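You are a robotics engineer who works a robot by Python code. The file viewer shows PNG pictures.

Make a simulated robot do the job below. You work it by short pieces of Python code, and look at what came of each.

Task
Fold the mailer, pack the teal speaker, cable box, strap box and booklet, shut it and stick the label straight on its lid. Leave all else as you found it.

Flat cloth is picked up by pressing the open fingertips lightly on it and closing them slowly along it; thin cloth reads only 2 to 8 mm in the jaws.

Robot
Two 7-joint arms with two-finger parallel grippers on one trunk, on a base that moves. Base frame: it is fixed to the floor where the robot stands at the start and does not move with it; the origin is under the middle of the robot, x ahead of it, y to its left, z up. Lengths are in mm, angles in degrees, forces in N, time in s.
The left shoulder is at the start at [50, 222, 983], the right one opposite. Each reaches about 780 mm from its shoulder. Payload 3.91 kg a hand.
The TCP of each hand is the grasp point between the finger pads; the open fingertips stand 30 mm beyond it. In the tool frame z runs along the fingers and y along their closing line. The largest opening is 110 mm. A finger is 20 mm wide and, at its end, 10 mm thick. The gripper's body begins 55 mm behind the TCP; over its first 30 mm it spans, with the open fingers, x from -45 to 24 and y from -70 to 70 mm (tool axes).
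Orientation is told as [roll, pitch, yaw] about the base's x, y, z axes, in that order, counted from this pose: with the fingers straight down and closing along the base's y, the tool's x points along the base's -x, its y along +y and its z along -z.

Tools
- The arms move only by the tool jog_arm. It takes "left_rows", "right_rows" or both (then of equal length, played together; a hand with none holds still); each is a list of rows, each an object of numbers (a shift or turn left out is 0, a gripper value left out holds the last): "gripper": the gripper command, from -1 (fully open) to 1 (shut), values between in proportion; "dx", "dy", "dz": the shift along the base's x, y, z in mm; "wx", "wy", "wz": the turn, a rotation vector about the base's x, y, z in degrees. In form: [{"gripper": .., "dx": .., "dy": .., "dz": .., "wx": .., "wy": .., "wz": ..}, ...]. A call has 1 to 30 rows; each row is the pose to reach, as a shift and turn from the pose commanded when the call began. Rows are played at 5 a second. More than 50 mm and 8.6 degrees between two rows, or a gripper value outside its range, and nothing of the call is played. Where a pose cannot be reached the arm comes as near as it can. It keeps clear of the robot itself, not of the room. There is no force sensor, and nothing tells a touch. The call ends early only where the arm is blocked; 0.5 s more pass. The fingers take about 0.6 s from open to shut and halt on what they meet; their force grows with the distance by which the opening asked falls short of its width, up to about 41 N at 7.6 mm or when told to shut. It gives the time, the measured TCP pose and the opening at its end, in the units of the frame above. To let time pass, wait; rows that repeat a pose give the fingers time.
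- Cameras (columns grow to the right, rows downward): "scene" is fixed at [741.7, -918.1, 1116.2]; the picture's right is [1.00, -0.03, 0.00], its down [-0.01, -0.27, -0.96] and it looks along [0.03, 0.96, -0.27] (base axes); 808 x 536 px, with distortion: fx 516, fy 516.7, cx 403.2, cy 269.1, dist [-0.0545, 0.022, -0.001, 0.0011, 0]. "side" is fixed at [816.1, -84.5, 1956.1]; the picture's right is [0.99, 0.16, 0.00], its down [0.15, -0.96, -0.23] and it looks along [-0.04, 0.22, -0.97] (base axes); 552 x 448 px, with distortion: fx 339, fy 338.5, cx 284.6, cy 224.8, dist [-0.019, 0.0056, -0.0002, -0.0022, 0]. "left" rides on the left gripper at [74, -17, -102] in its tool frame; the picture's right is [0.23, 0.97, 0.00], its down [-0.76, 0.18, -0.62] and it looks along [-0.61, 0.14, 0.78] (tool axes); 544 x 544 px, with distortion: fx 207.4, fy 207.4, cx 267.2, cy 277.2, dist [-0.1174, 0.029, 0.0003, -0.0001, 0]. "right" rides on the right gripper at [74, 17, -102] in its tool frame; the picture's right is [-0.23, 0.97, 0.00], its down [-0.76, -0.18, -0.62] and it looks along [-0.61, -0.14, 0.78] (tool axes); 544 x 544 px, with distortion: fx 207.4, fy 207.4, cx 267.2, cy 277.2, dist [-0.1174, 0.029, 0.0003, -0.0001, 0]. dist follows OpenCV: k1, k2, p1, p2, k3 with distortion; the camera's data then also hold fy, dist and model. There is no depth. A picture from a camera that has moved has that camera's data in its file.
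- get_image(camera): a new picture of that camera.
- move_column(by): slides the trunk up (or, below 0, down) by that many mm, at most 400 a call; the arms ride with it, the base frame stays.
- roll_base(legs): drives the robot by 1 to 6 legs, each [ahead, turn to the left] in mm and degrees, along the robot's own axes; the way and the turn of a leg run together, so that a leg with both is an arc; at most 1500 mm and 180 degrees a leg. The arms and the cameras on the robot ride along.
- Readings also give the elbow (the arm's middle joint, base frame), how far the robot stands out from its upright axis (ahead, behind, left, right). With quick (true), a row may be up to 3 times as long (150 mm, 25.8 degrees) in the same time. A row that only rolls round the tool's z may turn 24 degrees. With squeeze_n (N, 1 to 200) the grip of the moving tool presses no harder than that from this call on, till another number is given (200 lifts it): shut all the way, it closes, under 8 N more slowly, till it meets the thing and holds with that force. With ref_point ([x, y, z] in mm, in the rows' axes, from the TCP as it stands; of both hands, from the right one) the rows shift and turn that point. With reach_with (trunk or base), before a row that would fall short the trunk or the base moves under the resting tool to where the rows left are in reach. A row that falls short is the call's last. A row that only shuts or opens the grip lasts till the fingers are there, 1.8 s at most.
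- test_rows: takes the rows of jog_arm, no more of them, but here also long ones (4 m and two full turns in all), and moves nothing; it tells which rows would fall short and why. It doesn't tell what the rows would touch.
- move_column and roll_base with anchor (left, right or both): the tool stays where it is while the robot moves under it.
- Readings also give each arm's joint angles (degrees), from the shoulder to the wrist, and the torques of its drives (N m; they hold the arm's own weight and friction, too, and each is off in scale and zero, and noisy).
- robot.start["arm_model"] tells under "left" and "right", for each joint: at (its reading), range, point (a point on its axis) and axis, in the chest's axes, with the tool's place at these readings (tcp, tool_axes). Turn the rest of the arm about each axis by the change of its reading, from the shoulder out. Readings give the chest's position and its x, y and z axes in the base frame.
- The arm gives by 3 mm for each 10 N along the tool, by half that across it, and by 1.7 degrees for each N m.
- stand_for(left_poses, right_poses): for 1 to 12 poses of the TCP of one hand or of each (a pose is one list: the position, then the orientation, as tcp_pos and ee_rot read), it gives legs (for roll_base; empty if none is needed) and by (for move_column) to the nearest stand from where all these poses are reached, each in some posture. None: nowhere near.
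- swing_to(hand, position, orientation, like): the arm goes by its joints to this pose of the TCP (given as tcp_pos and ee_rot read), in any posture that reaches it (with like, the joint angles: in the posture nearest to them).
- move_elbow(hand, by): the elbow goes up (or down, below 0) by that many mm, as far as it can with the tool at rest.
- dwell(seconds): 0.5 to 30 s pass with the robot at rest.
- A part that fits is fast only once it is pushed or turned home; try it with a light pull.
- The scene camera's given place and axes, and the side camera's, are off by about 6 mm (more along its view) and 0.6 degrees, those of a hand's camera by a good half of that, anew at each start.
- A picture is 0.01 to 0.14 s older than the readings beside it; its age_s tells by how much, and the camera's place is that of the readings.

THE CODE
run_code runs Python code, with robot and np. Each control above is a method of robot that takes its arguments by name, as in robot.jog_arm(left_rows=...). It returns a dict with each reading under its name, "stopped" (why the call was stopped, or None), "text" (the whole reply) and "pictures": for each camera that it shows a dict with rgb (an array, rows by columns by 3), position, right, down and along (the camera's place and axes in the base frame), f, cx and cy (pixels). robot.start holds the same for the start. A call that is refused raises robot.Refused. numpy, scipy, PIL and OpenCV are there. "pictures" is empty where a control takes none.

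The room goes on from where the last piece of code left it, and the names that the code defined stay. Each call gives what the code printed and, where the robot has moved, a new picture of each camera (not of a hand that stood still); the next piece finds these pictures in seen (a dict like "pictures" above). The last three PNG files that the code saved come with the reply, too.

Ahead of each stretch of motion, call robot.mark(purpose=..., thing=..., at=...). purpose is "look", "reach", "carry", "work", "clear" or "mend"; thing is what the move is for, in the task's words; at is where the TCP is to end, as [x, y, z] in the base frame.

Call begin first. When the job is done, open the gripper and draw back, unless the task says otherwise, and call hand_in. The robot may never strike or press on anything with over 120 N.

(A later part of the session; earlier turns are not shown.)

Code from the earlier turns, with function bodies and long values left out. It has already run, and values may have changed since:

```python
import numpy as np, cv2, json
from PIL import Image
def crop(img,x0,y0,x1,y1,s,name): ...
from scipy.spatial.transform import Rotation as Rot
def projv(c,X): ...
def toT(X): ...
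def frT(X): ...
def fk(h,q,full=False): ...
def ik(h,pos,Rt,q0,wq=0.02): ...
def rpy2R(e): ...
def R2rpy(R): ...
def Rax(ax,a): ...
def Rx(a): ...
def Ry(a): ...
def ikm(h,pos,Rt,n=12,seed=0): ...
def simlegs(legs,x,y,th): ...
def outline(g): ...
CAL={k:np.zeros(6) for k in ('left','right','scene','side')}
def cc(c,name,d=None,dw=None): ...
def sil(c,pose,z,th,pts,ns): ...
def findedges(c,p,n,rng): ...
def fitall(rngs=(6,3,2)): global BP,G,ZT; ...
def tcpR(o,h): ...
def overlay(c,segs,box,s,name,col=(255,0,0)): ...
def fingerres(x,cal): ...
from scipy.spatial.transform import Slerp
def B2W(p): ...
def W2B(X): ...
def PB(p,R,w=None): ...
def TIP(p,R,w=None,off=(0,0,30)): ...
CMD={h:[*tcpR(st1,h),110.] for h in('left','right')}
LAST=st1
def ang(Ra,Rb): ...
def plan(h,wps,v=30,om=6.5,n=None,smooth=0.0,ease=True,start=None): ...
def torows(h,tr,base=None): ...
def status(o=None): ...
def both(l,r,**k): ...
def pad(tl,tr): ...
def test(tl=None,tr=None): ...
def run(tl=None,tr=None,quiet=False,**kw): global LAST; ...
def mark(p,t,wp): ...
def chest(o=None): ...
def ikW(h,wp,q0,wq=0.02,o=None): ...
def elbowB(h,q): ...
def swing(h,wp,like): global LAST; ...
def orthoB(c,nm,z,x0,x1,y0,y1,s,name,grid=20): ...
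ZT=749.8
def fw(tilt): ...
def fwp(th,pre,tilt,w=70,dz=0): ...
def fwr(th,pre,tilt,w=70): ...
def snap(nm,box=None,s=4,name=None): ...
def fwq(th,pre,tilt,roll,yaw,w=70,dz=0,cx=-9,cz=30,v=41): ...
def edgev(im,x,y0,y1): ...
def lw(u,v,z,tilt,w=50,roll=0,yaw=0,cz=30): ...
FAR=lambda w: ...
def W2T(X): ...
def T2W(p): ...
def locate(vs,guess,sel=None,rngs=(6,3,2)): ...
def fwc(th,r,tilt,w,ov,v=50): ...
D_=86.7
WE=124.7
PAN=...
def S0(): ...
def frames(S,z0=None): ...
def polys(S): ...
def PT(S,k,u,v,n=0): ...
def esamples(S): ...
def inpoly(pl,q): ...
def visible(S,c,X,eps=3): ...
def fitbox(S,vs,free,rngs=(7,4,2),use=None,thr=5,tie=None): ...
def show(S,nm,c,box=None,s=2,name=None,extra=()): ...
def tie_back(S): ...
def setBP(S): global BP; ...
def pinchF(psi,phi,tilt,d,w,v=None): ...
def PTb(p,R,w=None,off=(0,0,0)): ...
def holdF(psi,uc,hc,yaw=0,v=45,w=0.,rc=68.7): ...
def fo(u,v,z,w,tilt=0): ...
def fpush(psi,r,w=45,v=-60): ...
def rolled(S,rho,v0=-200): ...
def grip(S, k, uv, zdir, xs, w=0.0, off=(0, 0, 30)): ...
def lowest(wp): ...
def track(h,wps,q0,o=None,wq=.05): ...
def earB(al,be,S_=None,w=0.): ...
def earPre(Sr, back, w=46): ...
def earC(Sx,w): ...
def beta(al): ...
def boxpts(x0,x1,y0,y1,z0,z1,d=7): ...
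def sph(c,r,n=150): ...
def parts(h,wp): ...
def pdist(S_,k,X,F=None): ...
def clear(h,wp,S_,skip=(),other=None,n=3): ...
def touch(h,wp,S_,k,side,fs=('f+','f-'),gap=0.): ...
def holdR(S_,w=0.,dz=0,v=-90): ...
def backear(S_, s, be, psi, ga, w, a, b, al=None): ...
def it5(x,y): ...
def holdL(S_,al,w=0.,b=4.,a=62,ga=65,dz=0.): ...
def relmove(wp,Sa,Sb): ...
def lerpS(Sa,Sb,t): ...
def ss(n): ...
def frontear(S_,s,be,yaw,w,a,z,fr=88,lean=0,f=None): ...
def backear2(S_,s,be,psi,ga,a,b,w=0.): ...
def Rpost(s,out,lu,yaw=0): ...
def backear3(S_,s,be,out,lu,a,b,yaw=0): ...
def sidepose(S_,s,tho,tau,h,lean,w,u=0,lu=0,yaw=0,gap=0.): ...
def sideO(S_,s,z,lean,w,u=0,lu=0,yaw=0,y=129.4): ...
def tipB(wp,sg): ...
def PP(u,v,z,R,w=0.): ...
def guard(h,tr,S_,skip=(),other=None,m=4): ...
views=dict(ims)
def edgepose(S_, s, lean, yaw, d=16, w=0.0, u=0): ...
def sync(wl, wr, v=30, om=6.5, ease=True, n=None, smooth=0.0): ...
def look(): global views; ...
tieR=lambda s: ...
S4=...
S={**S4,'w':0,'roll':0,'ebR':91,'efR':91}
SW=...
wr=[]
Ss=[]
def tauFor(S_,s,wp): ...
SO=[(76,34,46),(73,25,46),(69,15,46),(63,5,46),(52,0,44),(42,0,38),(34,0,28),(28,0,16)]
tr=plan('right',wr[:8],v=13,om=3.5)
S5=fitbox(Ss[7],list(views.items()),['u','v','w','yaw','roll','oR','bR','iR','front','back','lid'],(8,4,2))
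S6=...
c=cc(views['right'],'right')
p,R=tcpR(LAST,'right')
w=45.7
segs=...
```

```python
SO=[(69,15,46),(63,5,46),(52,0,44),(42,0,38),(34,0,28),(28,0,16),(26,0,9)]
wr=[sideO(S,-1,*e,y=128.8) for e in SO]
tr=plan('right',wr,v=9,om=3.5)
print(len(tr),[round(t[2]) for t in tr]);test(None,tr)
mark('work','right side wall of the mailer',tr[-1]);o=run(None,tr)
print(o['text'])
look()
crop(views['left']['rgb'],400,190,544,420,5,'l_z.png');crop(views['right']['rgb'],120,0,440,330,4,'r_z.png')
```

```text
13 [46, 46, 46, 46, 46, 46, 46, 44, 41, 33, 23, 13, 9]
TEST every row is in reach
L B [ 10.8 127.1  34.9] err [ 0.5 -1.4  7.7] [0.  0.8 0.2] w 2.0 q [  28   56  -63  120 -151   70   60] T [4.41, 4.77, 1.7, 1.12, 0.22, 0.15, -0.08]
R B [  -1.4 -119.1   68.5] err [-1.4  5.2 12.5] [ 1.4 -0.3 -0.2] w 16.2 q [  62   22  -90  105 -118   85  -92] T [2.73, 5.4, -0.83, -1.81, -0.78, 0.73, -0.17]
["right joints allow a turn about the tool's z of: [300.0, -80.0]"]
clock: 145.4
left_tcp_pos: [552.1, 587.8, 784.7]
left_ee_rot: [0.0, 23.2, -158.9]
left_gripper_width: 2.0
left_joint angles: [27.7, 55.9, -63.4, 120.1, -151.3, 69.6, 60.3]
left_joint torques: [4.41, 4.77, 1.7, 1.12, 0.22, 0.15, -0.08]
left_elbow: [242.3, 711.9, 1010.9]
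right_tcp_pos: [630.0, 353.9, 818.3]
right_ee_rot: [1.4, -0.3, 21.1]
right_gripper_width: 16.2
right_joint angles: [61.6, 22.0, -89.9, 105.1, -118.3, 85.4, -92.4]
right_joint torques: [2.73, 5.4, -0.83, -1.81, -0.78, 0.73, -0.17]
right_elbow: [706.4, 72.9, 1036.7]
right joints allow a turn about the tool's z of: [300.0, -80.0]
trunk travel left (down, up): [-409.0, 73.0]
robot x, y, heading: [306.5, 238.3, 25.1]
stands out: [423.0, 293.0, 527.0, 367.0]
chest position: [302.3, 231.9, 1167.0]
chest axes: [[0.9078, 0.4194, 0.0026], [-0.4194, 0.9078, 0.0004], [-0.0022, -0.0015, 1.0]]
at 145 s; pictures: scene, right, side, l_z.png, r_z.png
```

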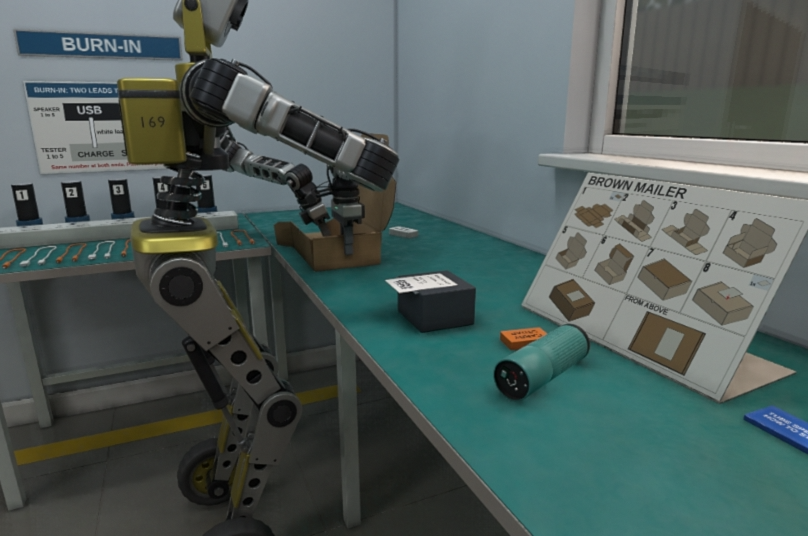

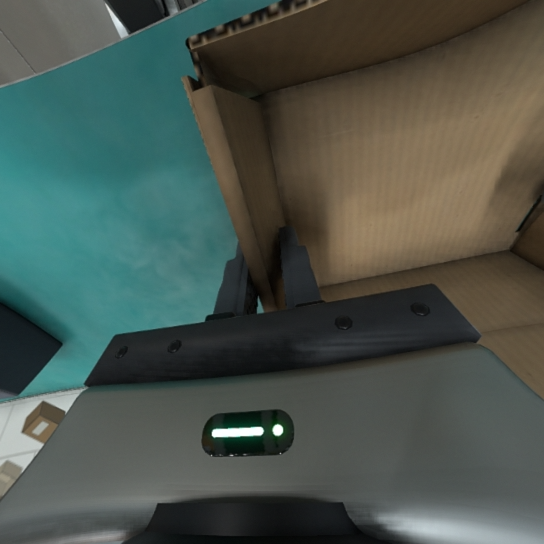

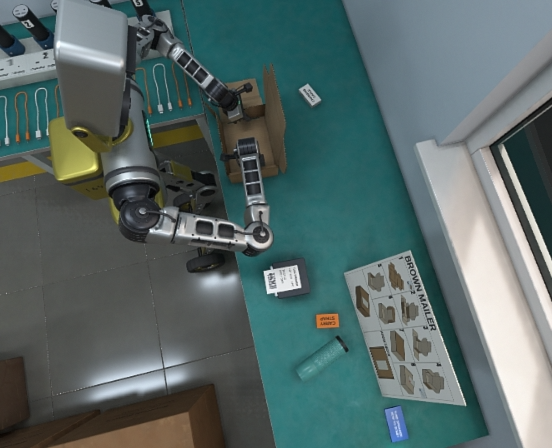

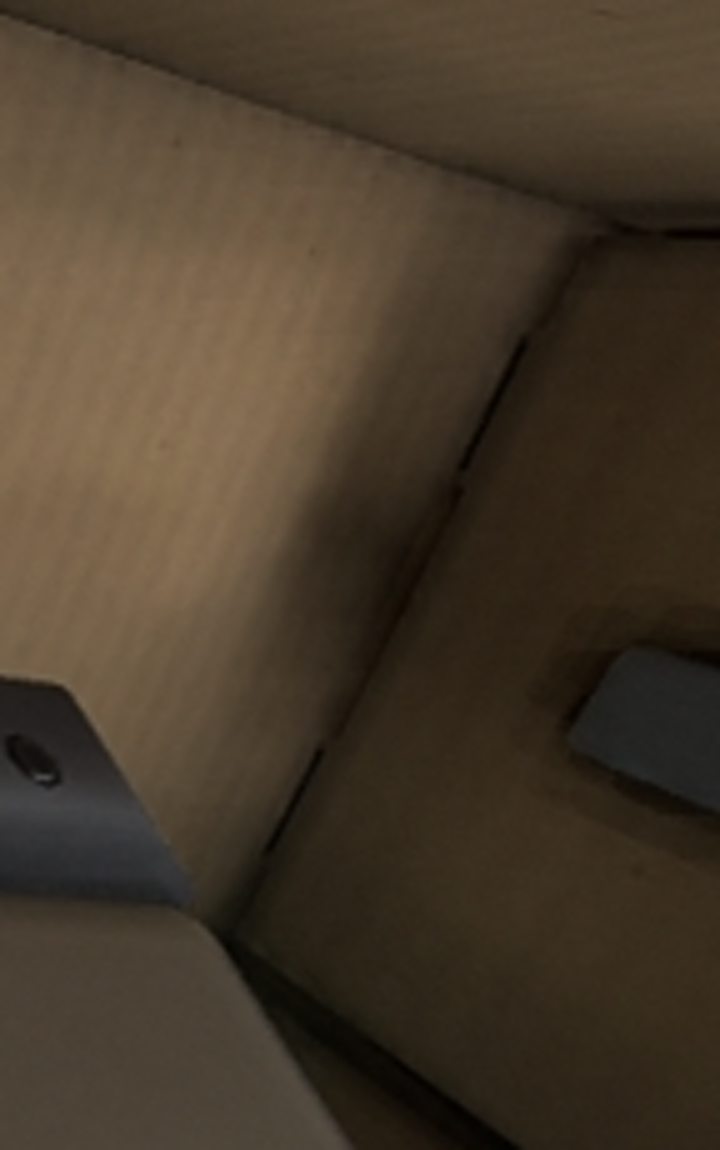

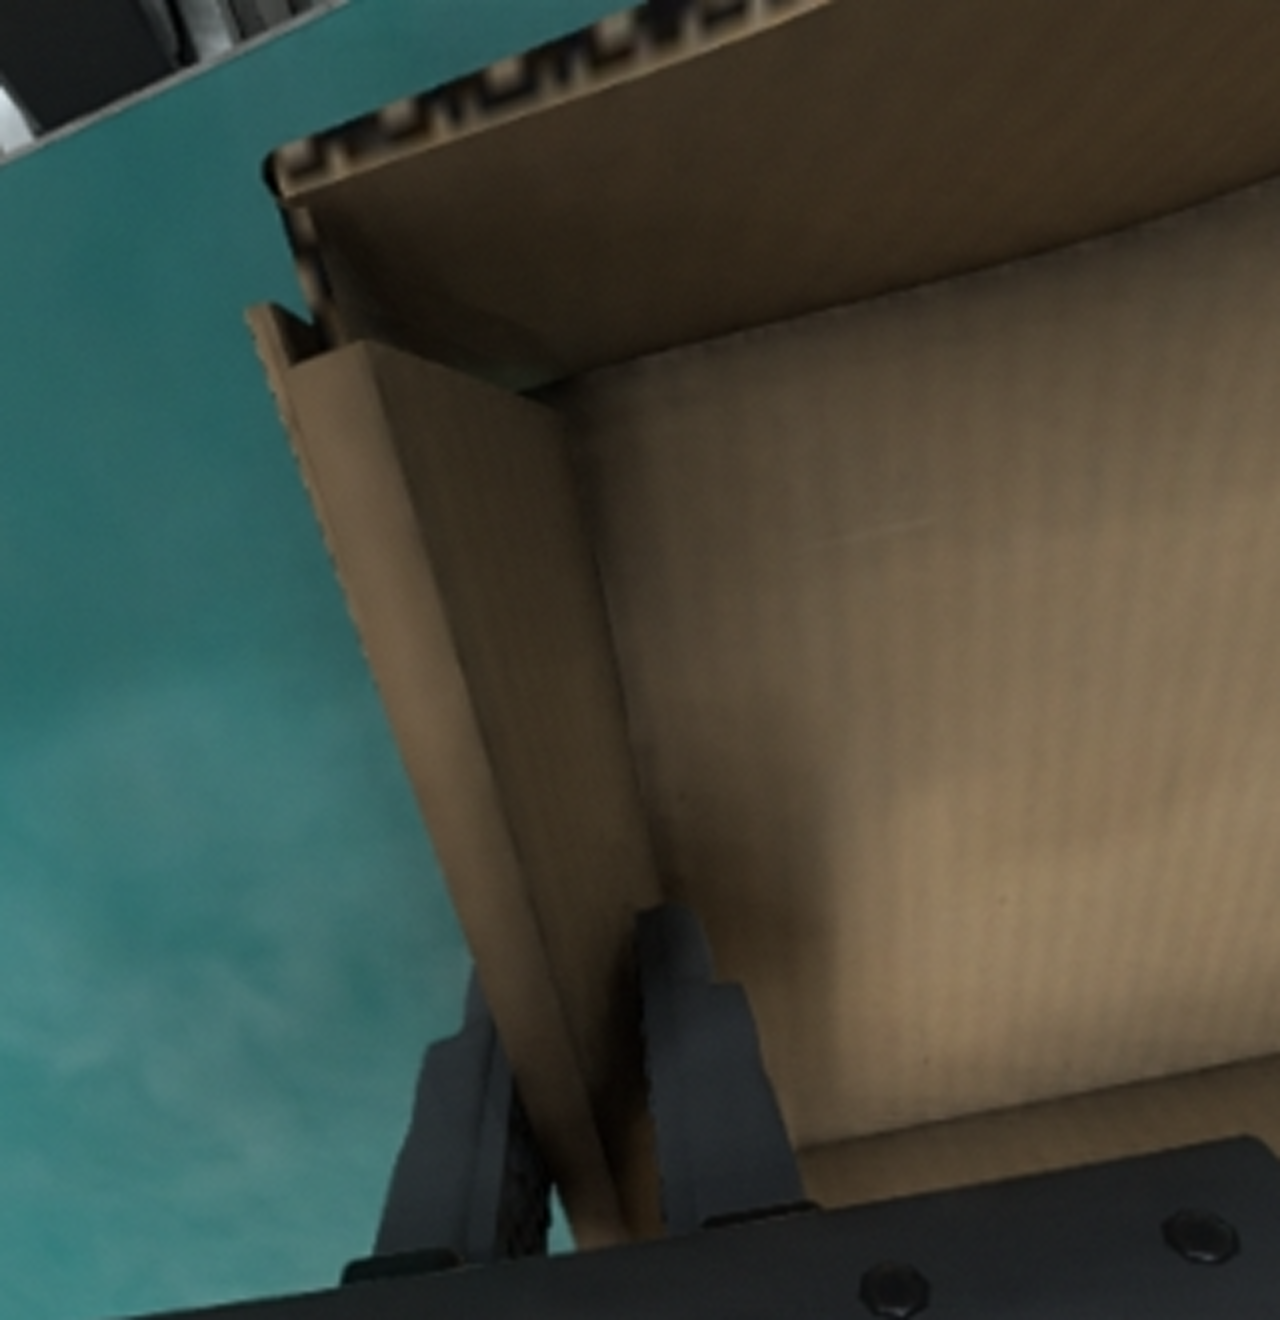

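```python
Rd0=Rpost(-1,0,0,0)
wp=PP(0,-122.3,39.5,Rd0,3.)
tr=[PP(0,-123,33,Rd0,9.),PP(0,-122.5,38.5,Rd0,7.),wp,wp]
mark('work','right side wall of the mailer',wp);o=run(None,tr)
print([l for l in o['text'].split('\n') if 'click' in l.lower() or 'hear' in l.lower()])
look()
crop(views['left']['rgb'],400,190,544,420,5,'l_z.png');crop(views['right']['rgb'],120,0,440,330,4,'r_z.png')
```

```text
L B [ 10.8 127.2  35. ] err [ 0.5 -1.3  7.8] [-0.1  0.8  0.1] w 2.0 q [  28   56  -63  120 -151   70   60] T [4.48, 4.83, 2.35, 0.53, -0.15, -0.28, -0.15]
R B [  -0.7 -122.    69.3] err [-0.7  0.3 -0.2] [-0.  -0.1 -0.4] w 8.5 q [  62   22  -90  105 -118   87  -92] T [8.22, -1.27, 3.7, 4.47, 0.0, 0.37, -0.34]
["right joints allow a turn about the tool's z of: [290.0, -80.0]"]
[]
at 146 s; pictures: scene, right, side, l_z.png, r_z.png
```

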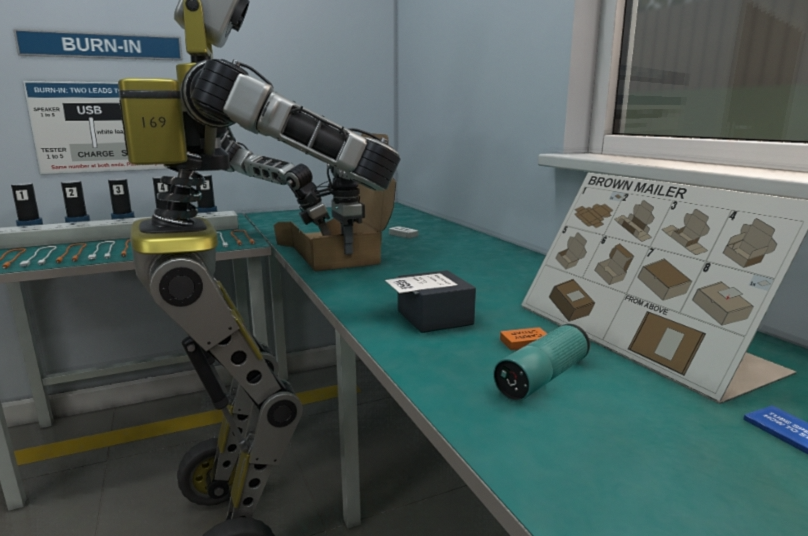

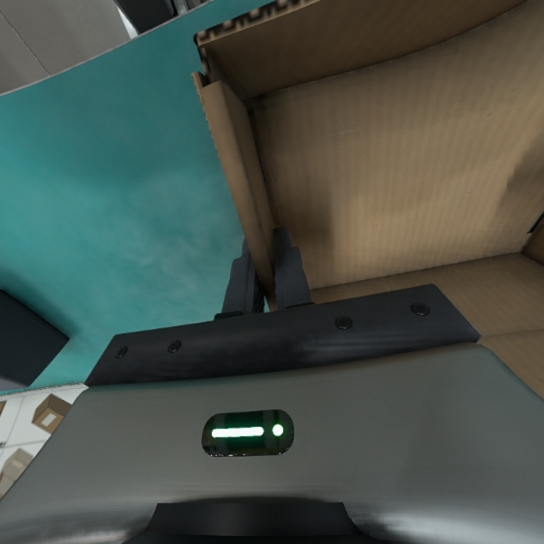

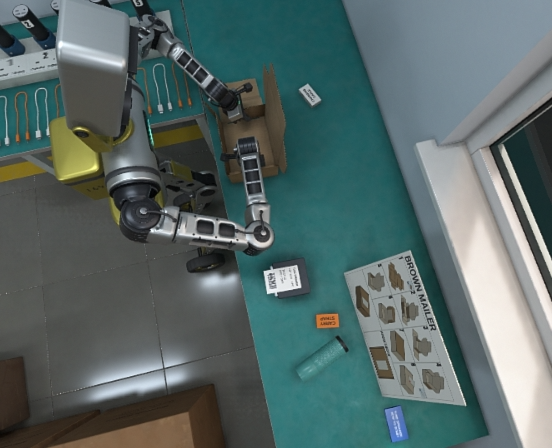

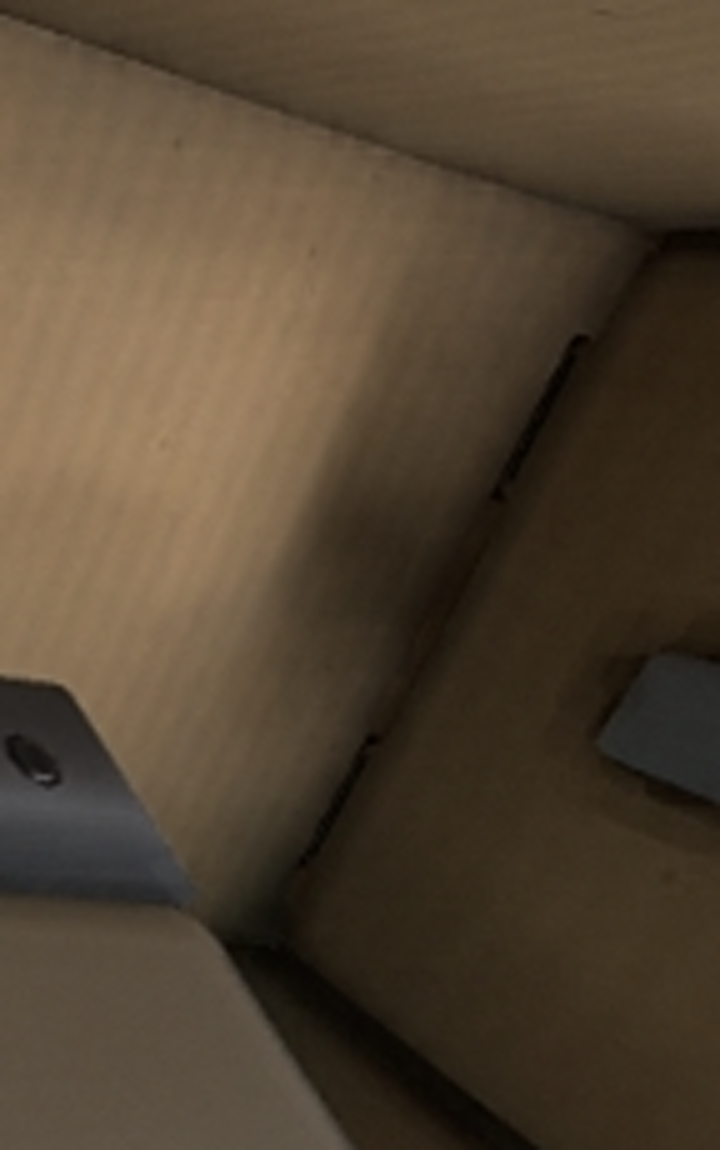

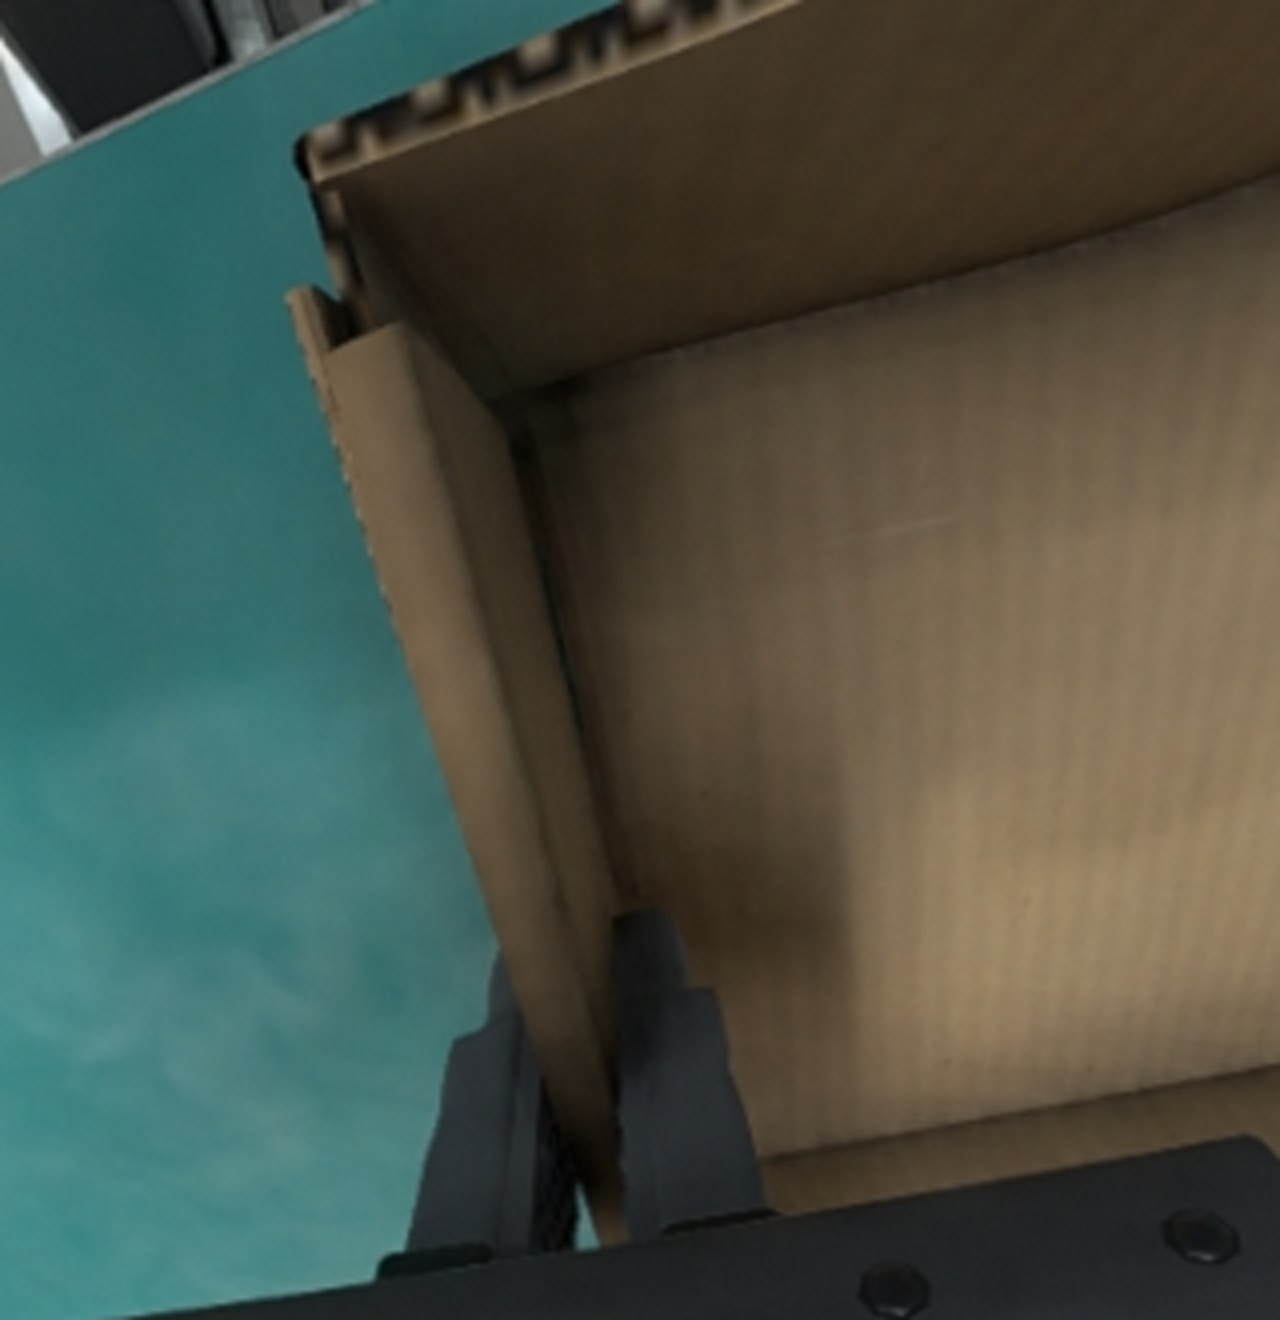

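```python
print(o.keys());print(o['text'])
def enh(rgb,box,s,name,g=.7):
    x0,y0,x1,y1=box;a=rgb[y0:y1,x0:x1].astype('f4');a=cv2.resize(a,None,fx=s,fy=s,interpolation=cv2.INTER_CUBIC);lo,hi=np.percentile(a,[.2,99.8]);a=np.clip((a-lo)/(hi-lo),0,1)**g
    Image.fromarray((a*255).astype('u1')).save(name)
def avg(nm,n=8):
    cs=[robot.get_image(camera=nm)['pictures'][nm] for _ in range(n)];c=dict(cs[-1]);c['rgb']=np.mean([x['rgb'].astype('f4') for x in cs],0);return c
cl=avg('left');cr=avg('right')
enh(cl['rgb'],(440,225,544,390),8,'l_z.png');enh(cr['rgb'],(215,80,305,240),8,'r_z.png')
```

```text
dict_keys(['stopped', 'text', 'clock', 'left_tcp_pos', 'left_ee_rot', 'left_gripper_width', 'left_joint angles', 'left_joint torques', 'left_elbow', 'right_tcp_pos', 'right_ee_rot', 'right_gripper_width', 'right_joint angles', 'right_joint torques', 'right_elbow', "right joints allow a turn about the tool's z of", 'trunk travel left (down, up)', 'robot x, y, heading', 'stands out', 'chest position', 'chest axes', 'pictures'])
clock: 146.2
left_tcp_pos: [552.1, 587.9, 784.8]
left_ee_rot: [0.2, 23.2, -158.9]
left_gripper_width: 2.0
left_joint angles: [27.6, 56.2, -63.4, 120.5, -151.3, 69.5, 60.4]
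left_joint torques: [4.48, 4.83, 2.35, 0.53, -0.15, -0.28, -0.15]
left_elbow: [240.0, 711.9, 1012.4]
right_tcp_pos: [631.7, 351.5, 819.1]
right_ee_rot: [0.0, -0.1, 20.9]
right_gripper_width: 8.5
right_joint angles: [62.1, 21.7, -90.2, 105.2, -117.8, 86.9, -91.9]
right_joint torques: [8.22, -1.27, 3.7, 4.47, 0.0, 0.37, -0.34]
right_elbow: [709.5, 76.7, 1034.8]
right joints allow a turn about the tool's z of: [290.0, -80.0]
trunk travel left (down, up): [-409.0, 73.0]
robot x, y, heading: [306.6, 238.3, 25.1]
stands out: [423.0, 293.0, 528.0, 365.0]
chest position: [304.1, 233.1, 1167.0]
chest axes: [[0.9078, 0.4194, 0.0007], [-0.4194, 0.9078, 0.0003], [-0.0005, -0.0006, 1.0]]
at 146 s; pictures: l_z.png, r_z.png
```

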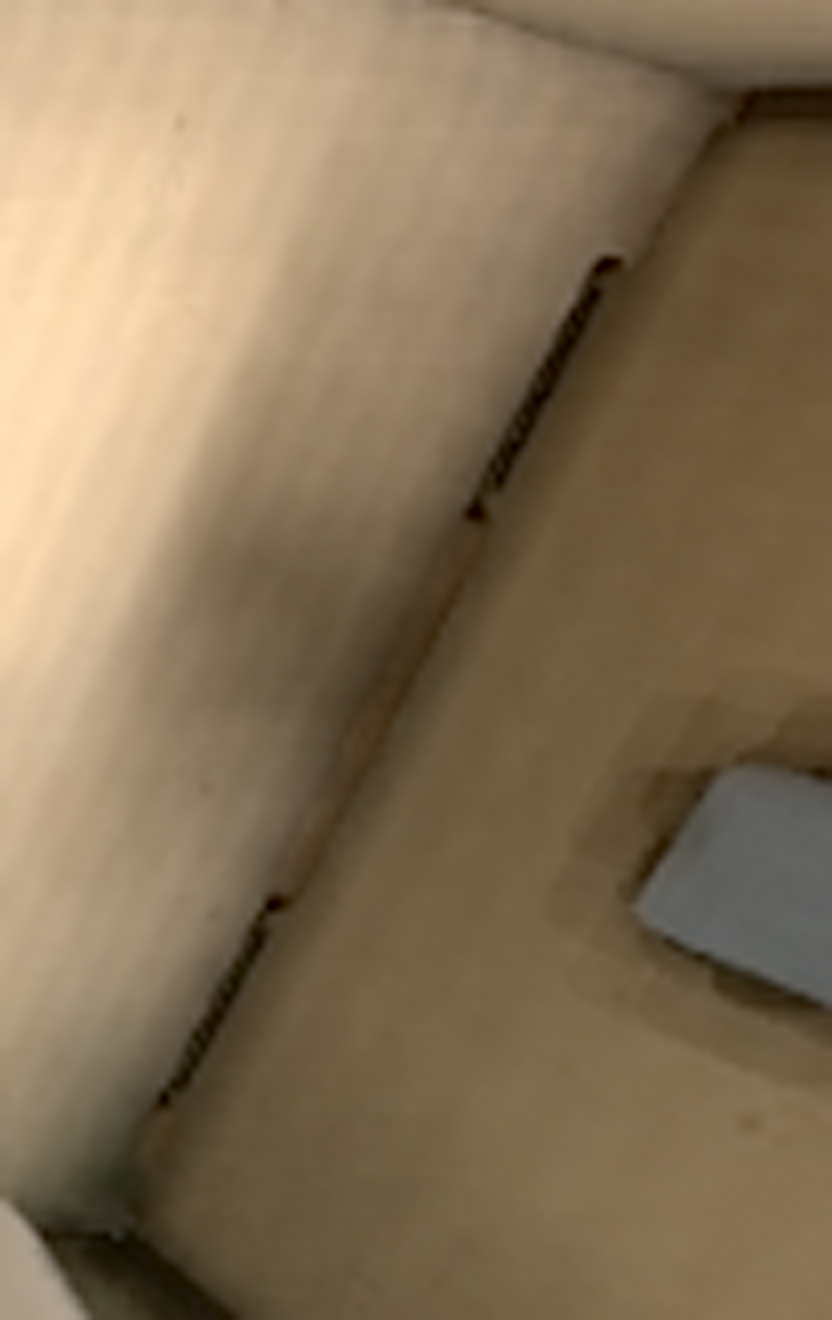

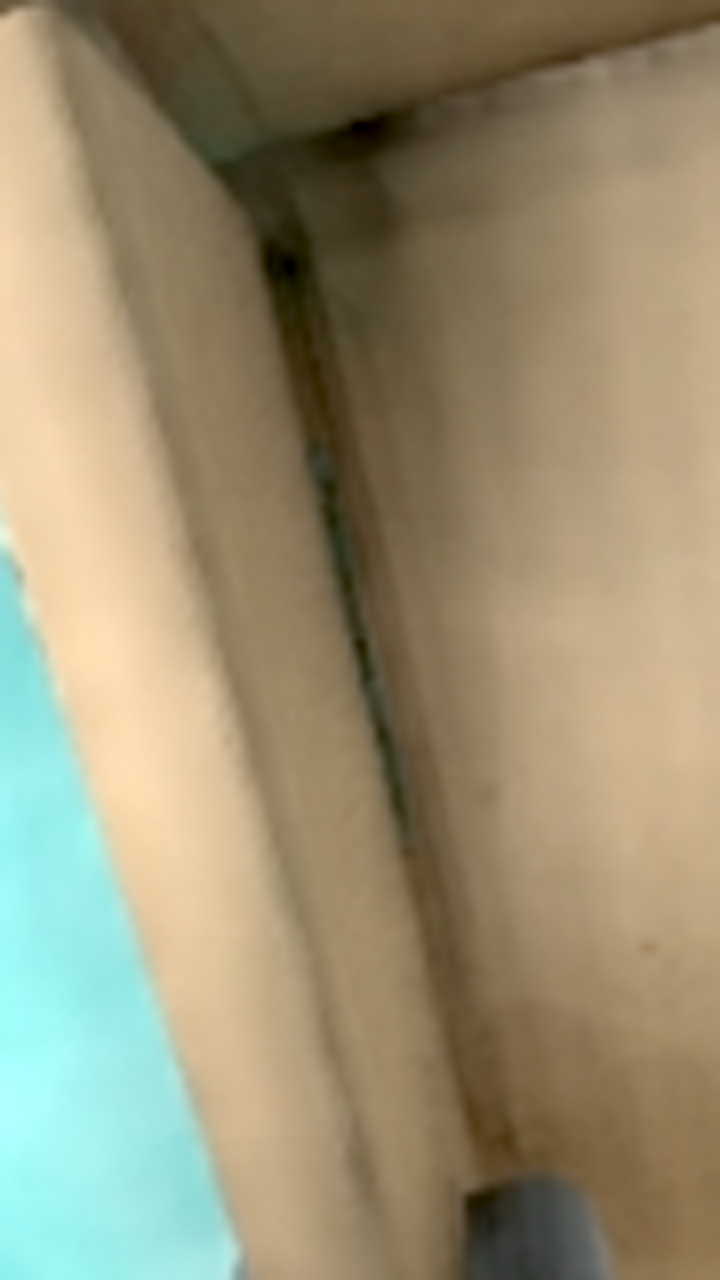

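```python
SR={**S,'oR':90,'bR':90,'iR':90,'efR':90,'ebR':90,'front':84}
SR=fitbox(SR,[('left',views['left']),('side',views['side']),('scene',views['scene'])],['u','v','yaw','front','back','lid','efL','ebL'],(6,3,2))
print([ (round(j['range'][0]),round(j['range'][1])) for j in robot.start['arm_model']['left']['joints']] if 'joints' in robot.start['arm_model']['left'] else robot.start['arm_model']['left'].keys())
def earpose(S_,s,be,R,a=58,z=45,w=0.):
    n='L' if s>0 else 'R';h='left' if s>0 else 'right';S2={**S_,'ef'+n:be}
    tip=PT(S2,'ef'+n,-D_-z,s*(WE+a),-12);tip[2]=ZT+z
    wp=(tip-R[:,2]*30,R,w);p,R,w=touch(h,wp,S2,'ef'+n,-1);p[2]=wp[0][2];return (p,R,w),S2
for out,lu in[(0,0),(20,0),(30,0),(20,-12),(30,-12)]:
    wl=[];Ss=[]
    for be in(-28,0,45,90,130,170):
        wp,Sx=earpose(SR,1,be,Rpost(1,out,lu,180));wl.append(wp);Ss.append(Sx)
    print(out,lu)
    for wp,Sx,q in zip(wl,Ss,track('left',wl,LAST['left_joint angles'])): print('  ',tipB(wp,1),clear('left',wp,Sx,('efL',),CMD['right'],3),q[0],q[1])
```

```text
n [120, 215, 122] med 0.54 {'u': -92.0, 'v': 94.6, 'yaw': -1.7, 'front': 87.1, 'back': 87.3, 'lid': -4.7, 'efL': -24.2, 'ebL': 89.2}
dict_keys(['at', 'range', 'point', 'axis', 'slides', 'tcp', 'tool_axes'])
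0 0
   [-133.0, 168.0, 45.0] f+/front:38 f+/table:45 f-/table:45 [  25.   77.  -64.  139. -127.   76.   60.] 0.0
   [-102.0, 183.0, 45.0] f+/front:38 f-/oL:43 f+/oL:43 [  28.   76.  -62.  133. -122.   77.   54.] 0.0
   [-63.0, 181.0, 45.0] f+/front:40 f+/oL:43 f-/oL:43 [  33.   70.  -60.  126. -119.   81.   51.] 0.0
   [-32.0, 142.0, 45.0] cam/dL:26 f+/ebL:26 f-/ebL:30 [  37.   59.  -62.  121. -121.   87.   53.] 0.0
   [-33.0, 103.0, 45.0] cam/dL:27 cam/lid:27 f-/ebL:29 [  39.   52.  -64.  122. -124.   92.   59.] 0.0
   [-67.0, 70.0, 45.0] f+/front:11 f-/front:11 f+/floor:43 [  36.   48.  -66.  128. -128.   95.   67.] 0.0
20 0
   [-137.0, 166.0, 45.0] f-/table:42 f+/table:45 f+/front:47 [  24.   90.  -66.  132. -103.   47.   36.] 0.1
   [-102.0, 183.0, 45.0] f-/oL:39 f-/table:42 f+/oL:43 [ 27.  87. -64. 125. -96.  51.  30.] 0.0
   [-59.0, 177.0, 45.0] f-/oL:39 f-/table:42 f+/oL:43 [ 32.  79. -62. 118. -95.  59.  30.] 0.0
   [-32.0, 136.0, 45.0] cam/dL:25 f+/ebL:26 f-/ebL:27 [  36.   69.  -62.  117. -100.   64.   37.] 0.0
   [-36.0, 99.0, 45.0] cam/dL:28 f-/ebL:31 f+/ebL:35 [  37.   64.  -63.  120. -105.   66.   45.] 0.0
   [-67.0, 70.0, 45.0] f-/front:11 f+/front:11 body/front:29 [  34.   63.  -65.  127. -112.   66.   54.] 0.0
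30 0
   [-138.0, 165.0, 45.0] f-/table:40 f+/table:45 f+/front:48 [ 25.  92. -70. 126. -82.  39.  15.] 0.2
   [-102.0, 183.0, 45.0] f-/oL:38 f-/table:40 f+/oL:43 [ 28.  88. -67. 119. -77.  46.  11.] 0.0
   [-59.0, 176.0, 45.0] f-/oL:38 f-/table:40 f+/oL:43 [ 33.  81. -65. 113. -79.  53.  14.] 0.0
   [-32.0, 135.0, 45.0] f+/ebL:26 f-/ebL:27 cam/dL:30 [ 37.  72. -65. 112. -86.  56.  24.] 0.0
   [-36.0, 99.0, 45.0] cam/dL:26 f-/ebL:31 f+/ebL:33 [ 37.  68. -66. 116. -92.  56.  32.] 0.0
   [-67.0, 70.0, 45.0] f-/front:11 f+/front:11 body/front:23 [  35.   69.  -68.  123. -100.   53.   41.] 0.0
20 -12
   [-140.0, 164.0, 45.0] f-/table:40 f+/table:43 f+/front:45 [ 24.  82. -60. 126. -93.  63.  35.] 0.1
   [-109.0, 183.0, 45.0] f-/oL:39 f-/table:40 f+/oL:42 [ 27.  80. -58. 119. -89.  68.  30.] 0.0
   [-61.0, 179.0, 45.0] f-/oL:37 f-/table:40 f+/oL:41 [ 33.  71. -57. 110. -89.  75.  29.] 0.0
   [-32.0, 136.0, 45.0] cam/dL:-0 f+/ebL:21 f-/ebL:27 [ 38.  61. -59. 107. -93.  79.  36.] 0.0
   [-36.0, 99.0, 45.0] cam/dL:1 f-/ebL:25 cam/lid:27 [ 38.  57. -60. 110. -97.  79.  43.] 0.0
   [-68.0, 70.0, 45.0] f-/front:10 f+/front:11 cam/dL:33 [  36.   57.  -62.  118. -101.   78.   50.] 0.0
30 -12
   [-143.0, 162.0, 45.0] f-/table:38 f+/table:43 f+/front:50 [ 22.  86. -61. 121. -78.  55.  20.] 0.2
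   [-109.0, 183.0, 45.0] f-/oL:38 f-/table:38 f+/oL:42 [ 25.  82. -59. 113. -75.  62.  16.] 0.0
   [-59.0, 177.0, 45.0] f-/oL:36 f-/table:38 f+/oL:41 [ 32.  73. -58. 105. -77.  69.  19.] 0.0
   [-32.0, 135.0, 45.0] cam/dL:16 f+/ebL:22 f-/ebL:27 [ 36.  65. -59. 103. -82.  72.  26.] 0.0
   [-37.0, 98.0, 45.0] cam/dL:3 f-/ebL:26 f+/ebL:27 [ 36.  61. -61. 107. -86.  70.  33.] 0.0
   [-69.0, 70.0, 45.0] f-/front:9 f+/front:10 body/front:28 [ 34.  62. -62. 116. -91.  67.  40.] 0.0
at 146 s; pictures: none, as the robot has not moved
```

```python
print(robot.start['arm_model']['left']['range'])
SR['front']=85.5
Re=Rpost(1,22,0,180);pL,RL,_=CMD['left']
tipnow=W2B(pL+RL[:,2]*30);print(tipnow.round(1))
def Rint(A,B,t): return Slerp([0,1],Rot.from_matrix([A,B]))(t).as_matrix()
w0=[(pL+[0,0,7],RL,2.),(pL+[0,0,9],RL,16.)]
w1=[PP(tipnow[0]-30,129,55,RL,16.),PP(-45,140,92,Rint(RL,Re,.35),10.),PP(-100,160,104,Rint(RL,Re,.8),0.),PP(-148,158,96,Re,0.),PP(-152,157,60,Re,0.)]
arc=[];Ss=[]
for be in(-24,-5,20,45,70,90,110,130,150,169):
    wp,Sx=earpose(SR,1,be,Re,a=60);arc.append(wp);Ss.append(Sx)
ta=plan('left',w0,v=10,ease=False,n=2)
tb=plan('left',w1+arc[:1],v=32,smooth=.5,start=ta[-1])
tc=plan('left',arc[1:],v=20,start=tb[-1],smooth=.2)
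tl=ta+tb+tc;print(len(ta),len(tb),len(tc))
for wp in ta+tb: print(tipB(wp,1),round(wp[2]),clear('left',wp,SR,(),CMD['right'],3))
for wp,Sx in zip(arc,Ss): print(tipB(wp,1),clear('left',wp,Sx,('efL',),CMD['right'],3))
tr=[PP(0,-122.2,36,Rd0,0.),PP(0,-122.2,32.5,Rd0,0.)]
test(tl,tr);
```

```text
[[-66.0, 170.0], [-23.0, 147.0], [-147.0, 147.0], [2.0, 144.0], [-164.0, 164.0], [-115.0, 115.0], [-172.0, 172.0]]
[ 22.5 128.5  -0.2]
2 12 13
[22.0, 128.0, 5.0] 1 f+/floor:-1 f-/oL:-1 f+/oL:-0
[22.0, 120.0, 9.0] 16 f-/oL:2 f+/floor:2 f+/ebL:4
[18.0, 121.0, 15.0] 16 f+/ebL:4 f-/oL:8 f+/floor:8
[7.0, 121.0, 33.0] 16 f+/ebL:4 f-/ebL:9 body/front:25
[-10.0, 123.0, 56.0] 16 f+/ebL:7 f-/ebL:13 body/front:33
[-29.0, 129.0, 77.0] 13 f+/ebL:27 f-/ebL:31 f+/front:47
[-50.0, 137.0, 92.0] 9 f+/front:33 f+/efL:34 f-/efL:39
[-72.0, 147.0, 98.0] 5 f+/front:21 f+/efL:22 f-/efL:25
[-95.0, 156.0, 102.0] 1 f-/efL:20 f+/efL:21 f+/front:29
[-122.0, 159.0, 100.0] 0 f-/efL:18 f+/efL:21 f+/front:35
[-145.0, 158.0, 88.0] 0 f-/efL:21 f+/efL:25 f+/front:46
[-148.0, 160.0, 65.0] 0 f-/efL:19 f+/efL:23 f+/front:51
[-139.0, 168.0, 49.0] 0 f-/efL:4 f+/efL:10 f-/table:46
[-135.0, 171.0, 45.0] 0 f-/efL:-0 f+/efL:4 f-/table:41
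[-135.0, 171.0, 45.0] f-/table:41 f+/table:45 f+/front:49
[-110.0, 184.0, 45.0] f-/oL:41 f-/table:41 f+/oL:44
[-84.0, 186.0, 45.0] f-/oL:39 f-/table:41 f-/bL:42
[-59.0, 178.0, 45.0] f-/oL:39 f-/table:41 f+/oL:43
[-39.0, 158.0, 45.0] f-/oL:39 f+/ebL:40 cam/dL:41
[-31.0, 136.0, 45.0] cam/dL:24 f+/ebL:25 f-/ebL:27
[-30.0, 117.0, 45.0] cam/dL:22 f-/ebL:24 f+/ebL:25
[-36.0, 98.0, 45.0] cam/dL:27 f-/ebL:31 f+/ebL:35
[-48.0, 80.0, 45.0] f-/front:31 f+/front:31 body/front:31
[-67.0, 69.0, 45.0] f-/front:12 f+/front:13 body/front:27
TEST every row is in reach
at 146 s; pictures: scene, side
```

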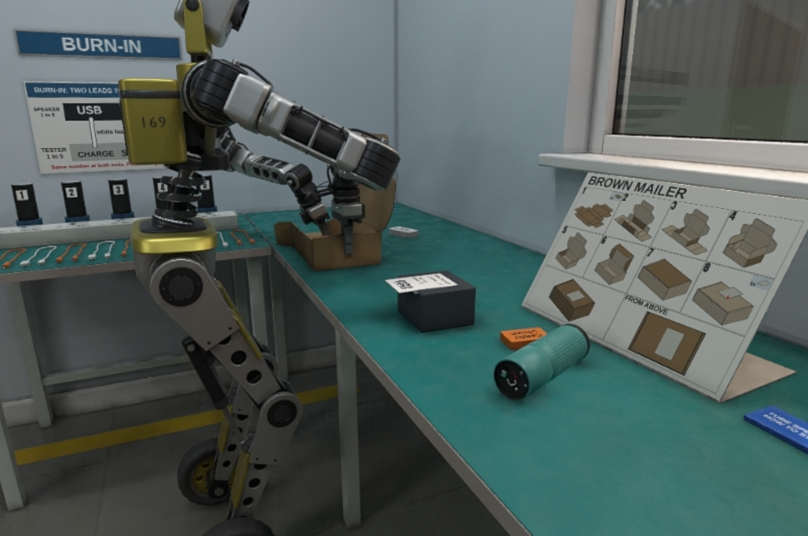

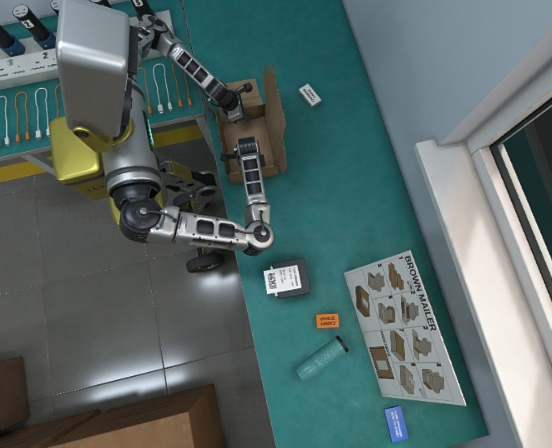

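```python
Sx=fitbox(SR,[('left',views['left']),('side',views['side'])],['oL','iL'],(4,2),use=['oL','bL','iL']);print(np.round(PAN['efL'][3],1).tolist())
assert Sx['oL']<1.5
w0=[(pL+[0,0,8],RL,2.),(pL+[0,0,12],RL,16.)]
ta=[w0[0],w0[1]]
tb=plan('left',w1+arc[:1],v=32,smooth=.5,start=ta[-1])
mark('work','right side wall of the mailer',tr[-1]);run(None,tr)
mark('reach','left front ear of the mailer',tb[-1]);run(ta+tb,None)
look()
SR2=fitbox(SR,list(views.items()),['u','v','yaw','front','back','lid','efL','ebL','oL'],(10,6,3,2))
show(SR2,'left',views['left'],(0,0,544,400),2,'l_m.png')
```

```text
n [41, 27] med 0.47 {'oL': -1.7, 'iL': 4.1}
[[-89.5, 124.7], [-89.5, 204.0], [-93.0, 207.4], [-151.5, 207.4], [-163.7, 182.0], [-167.5, 124.7]]
L B [ 10.8 127.   35. ] err [ 0.6 -1.6  7.8] [0.  0.8 0.1] w 2.0 q [  28   56  -63  120 -151   70   60] T [4.85, 3.91, 1.98, 0.63, 0.12, -0.15, -0.11]
R B [  -1.1 -122.    68.5] err [-1.1  0.2  6. ] [-0.  -0.2 -0.3] w 8.5 q [  62   22  -90  105 -118   87  -92] T [5.29, -2.11, 2.06, 1.41, -0.35, -0.96, -0.21]
["right joints allow a turn about the tool's z of: [290.0, -80.0]"]
L B [-135.6  181.2   74.3] err [-0.8 -1.3  1.5] [ 0.1 -0.2 -0.4] w 0.0 q [ 19  91 -61 130 -98  45  31] T [4.35, 7.11, 3.49, 0.98, 0.09, 0.06, -0.03]
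R B [  -1.1 -121.8   68.5] err [-1.1  0.4  6. ] [-0.  -0.2 -0.2] w 8.5 q [  62   22  -90  105 -118   87  -92] T [5.38, -1.69, 2.13, 1.62, -0.4, -0.94, -0.14]
["left joints allow a turn about the tool's z of: [200.0, -140.0]"]
n [117, 257, 104, 39] med 0.52 {'u': -93.5, 'v': 94.5, 'yaw': -1.7, 'front': 84.6, 'back': 85.0, 'lid': -2.2, 'efL': -26.6, 'ebL': 88.1, 'oL': 1.5}
at 150 s; pictures: scene, left, side, l_m.png
```

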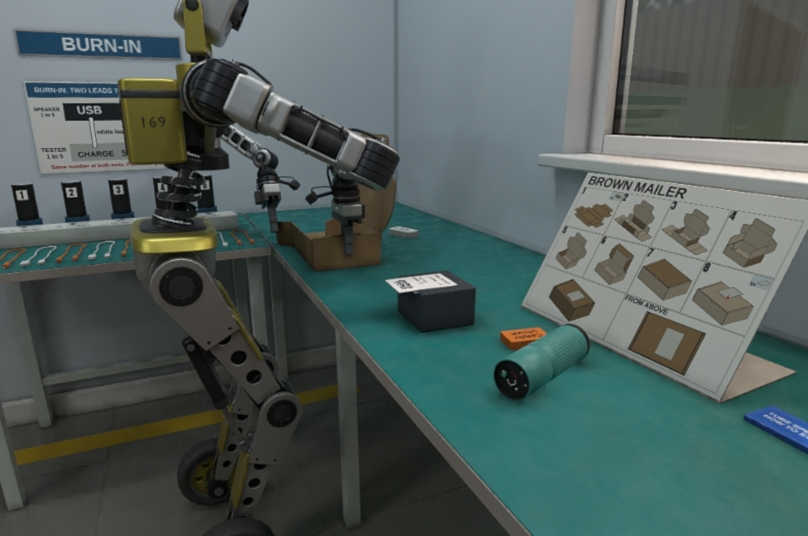

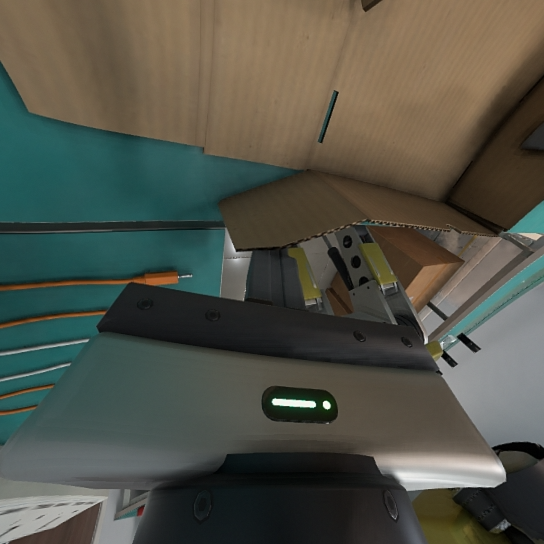

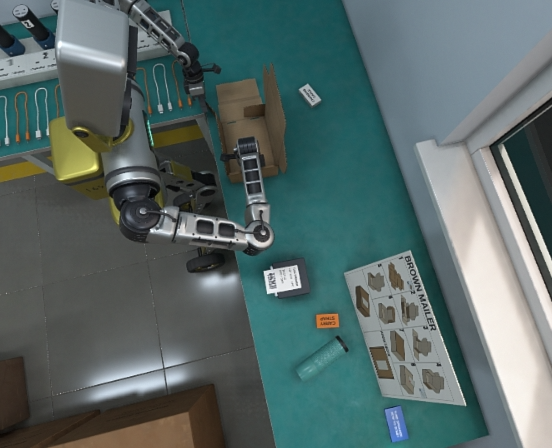

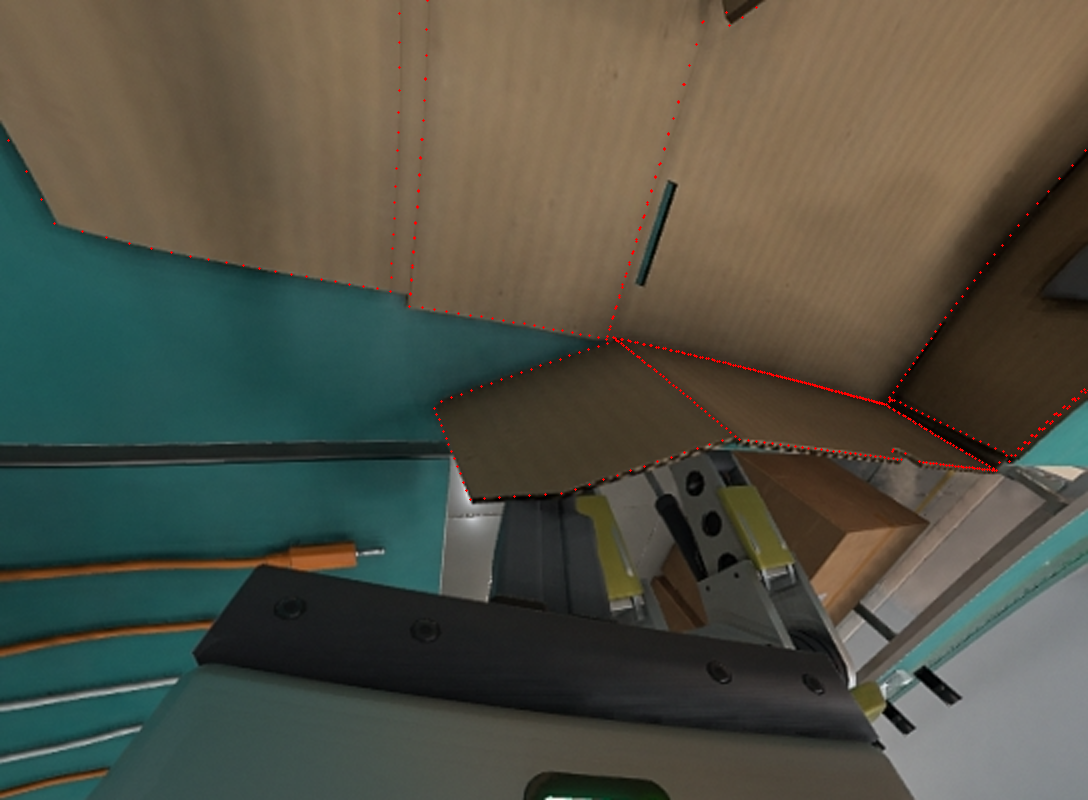

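```python
SR.update(u=-92.6,front=85,back=85.5,lid=-2.5,efL=-26)
arc=[earpose(SR,1,be,Re,a=60)[0] for be in(-5,20,45,70,90,110,130,150,169)]
tc=plan('left',arc,v=20,smooth=.2)
mark('work','left front ear of the mailer',tc[-1])
o=run(tc[:4],None)
e=np.linalg.norm(tcpR(o,'left')[0]-CMD['left'][0]);print('err',e)
if e<4.5:
    run(plan('left',arc[2:],v=20,smooth=.2),None)
look()
SR2=fitbox({**SR,'efL':165},list(views.items()),['u','v','yaw','front','back','lid','efL','ebL','oL'],(10,6,3,2))
show(SR2,'left',views['left'],(0,0,544,400),2,'l_m.png')
```

```text
L B [-79.2 194.4  74.2] err [ 0.8 -1.6  1.4] [ 0.2 -0.1 -0.3] w 0.0 q [ 24  83 -56 120 -92  55  26] T [6.92, 7.67, 5.72, 1.99, 0.39, -0.35, -0.06]
R B [  -1.  -121.7   68.5] err [-1.   0.5  6. ] [-0.1 -0.2 -0.2] w 8.5 q [  62   22  -90  105 -118   87  -92] T [5.3, -1.75, 2.29, 1.28, -0.36, -1.12, -0.2]
["left joints allow a turn about the tool's z of: [190.0, -140.0]"]
err 2.250972118139198
L B [-68.   77.8  73.7] err [-0.  -2.1  0.9] [ 0.3 -0.2 -0.3] w 0.0 q [  30   63  -61  126 -112   66   51] T [7.05, 4.9, 4.7, 3.51, 0.46, -0.24, -0.07]
R B [  -1.  -121.6   68.5] err [-1.   0.6  6. ] [-0.1 -0.2 -0.2] w 8.5 q [  62   22  -90  105 -118   87  -92] T [5.43, -1.31, 2.27, 1.62, -0.44, -1.13, -0.14]
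["left joints allow a turn about the tool's z of: [230.0, -120.0]"]
n [119, 214, 112, 41] med 0.54 {'u': -94.1, 'v': 94.6, 'yaw': -1.9, 'front': 86.0, 'back': 84.5, 'lid': -1.9, 'efL': 168.0, 'ebL': 87.7, 'oL': 1.7}
at 154 s; pictures: scene, left, side, l_m.png
```

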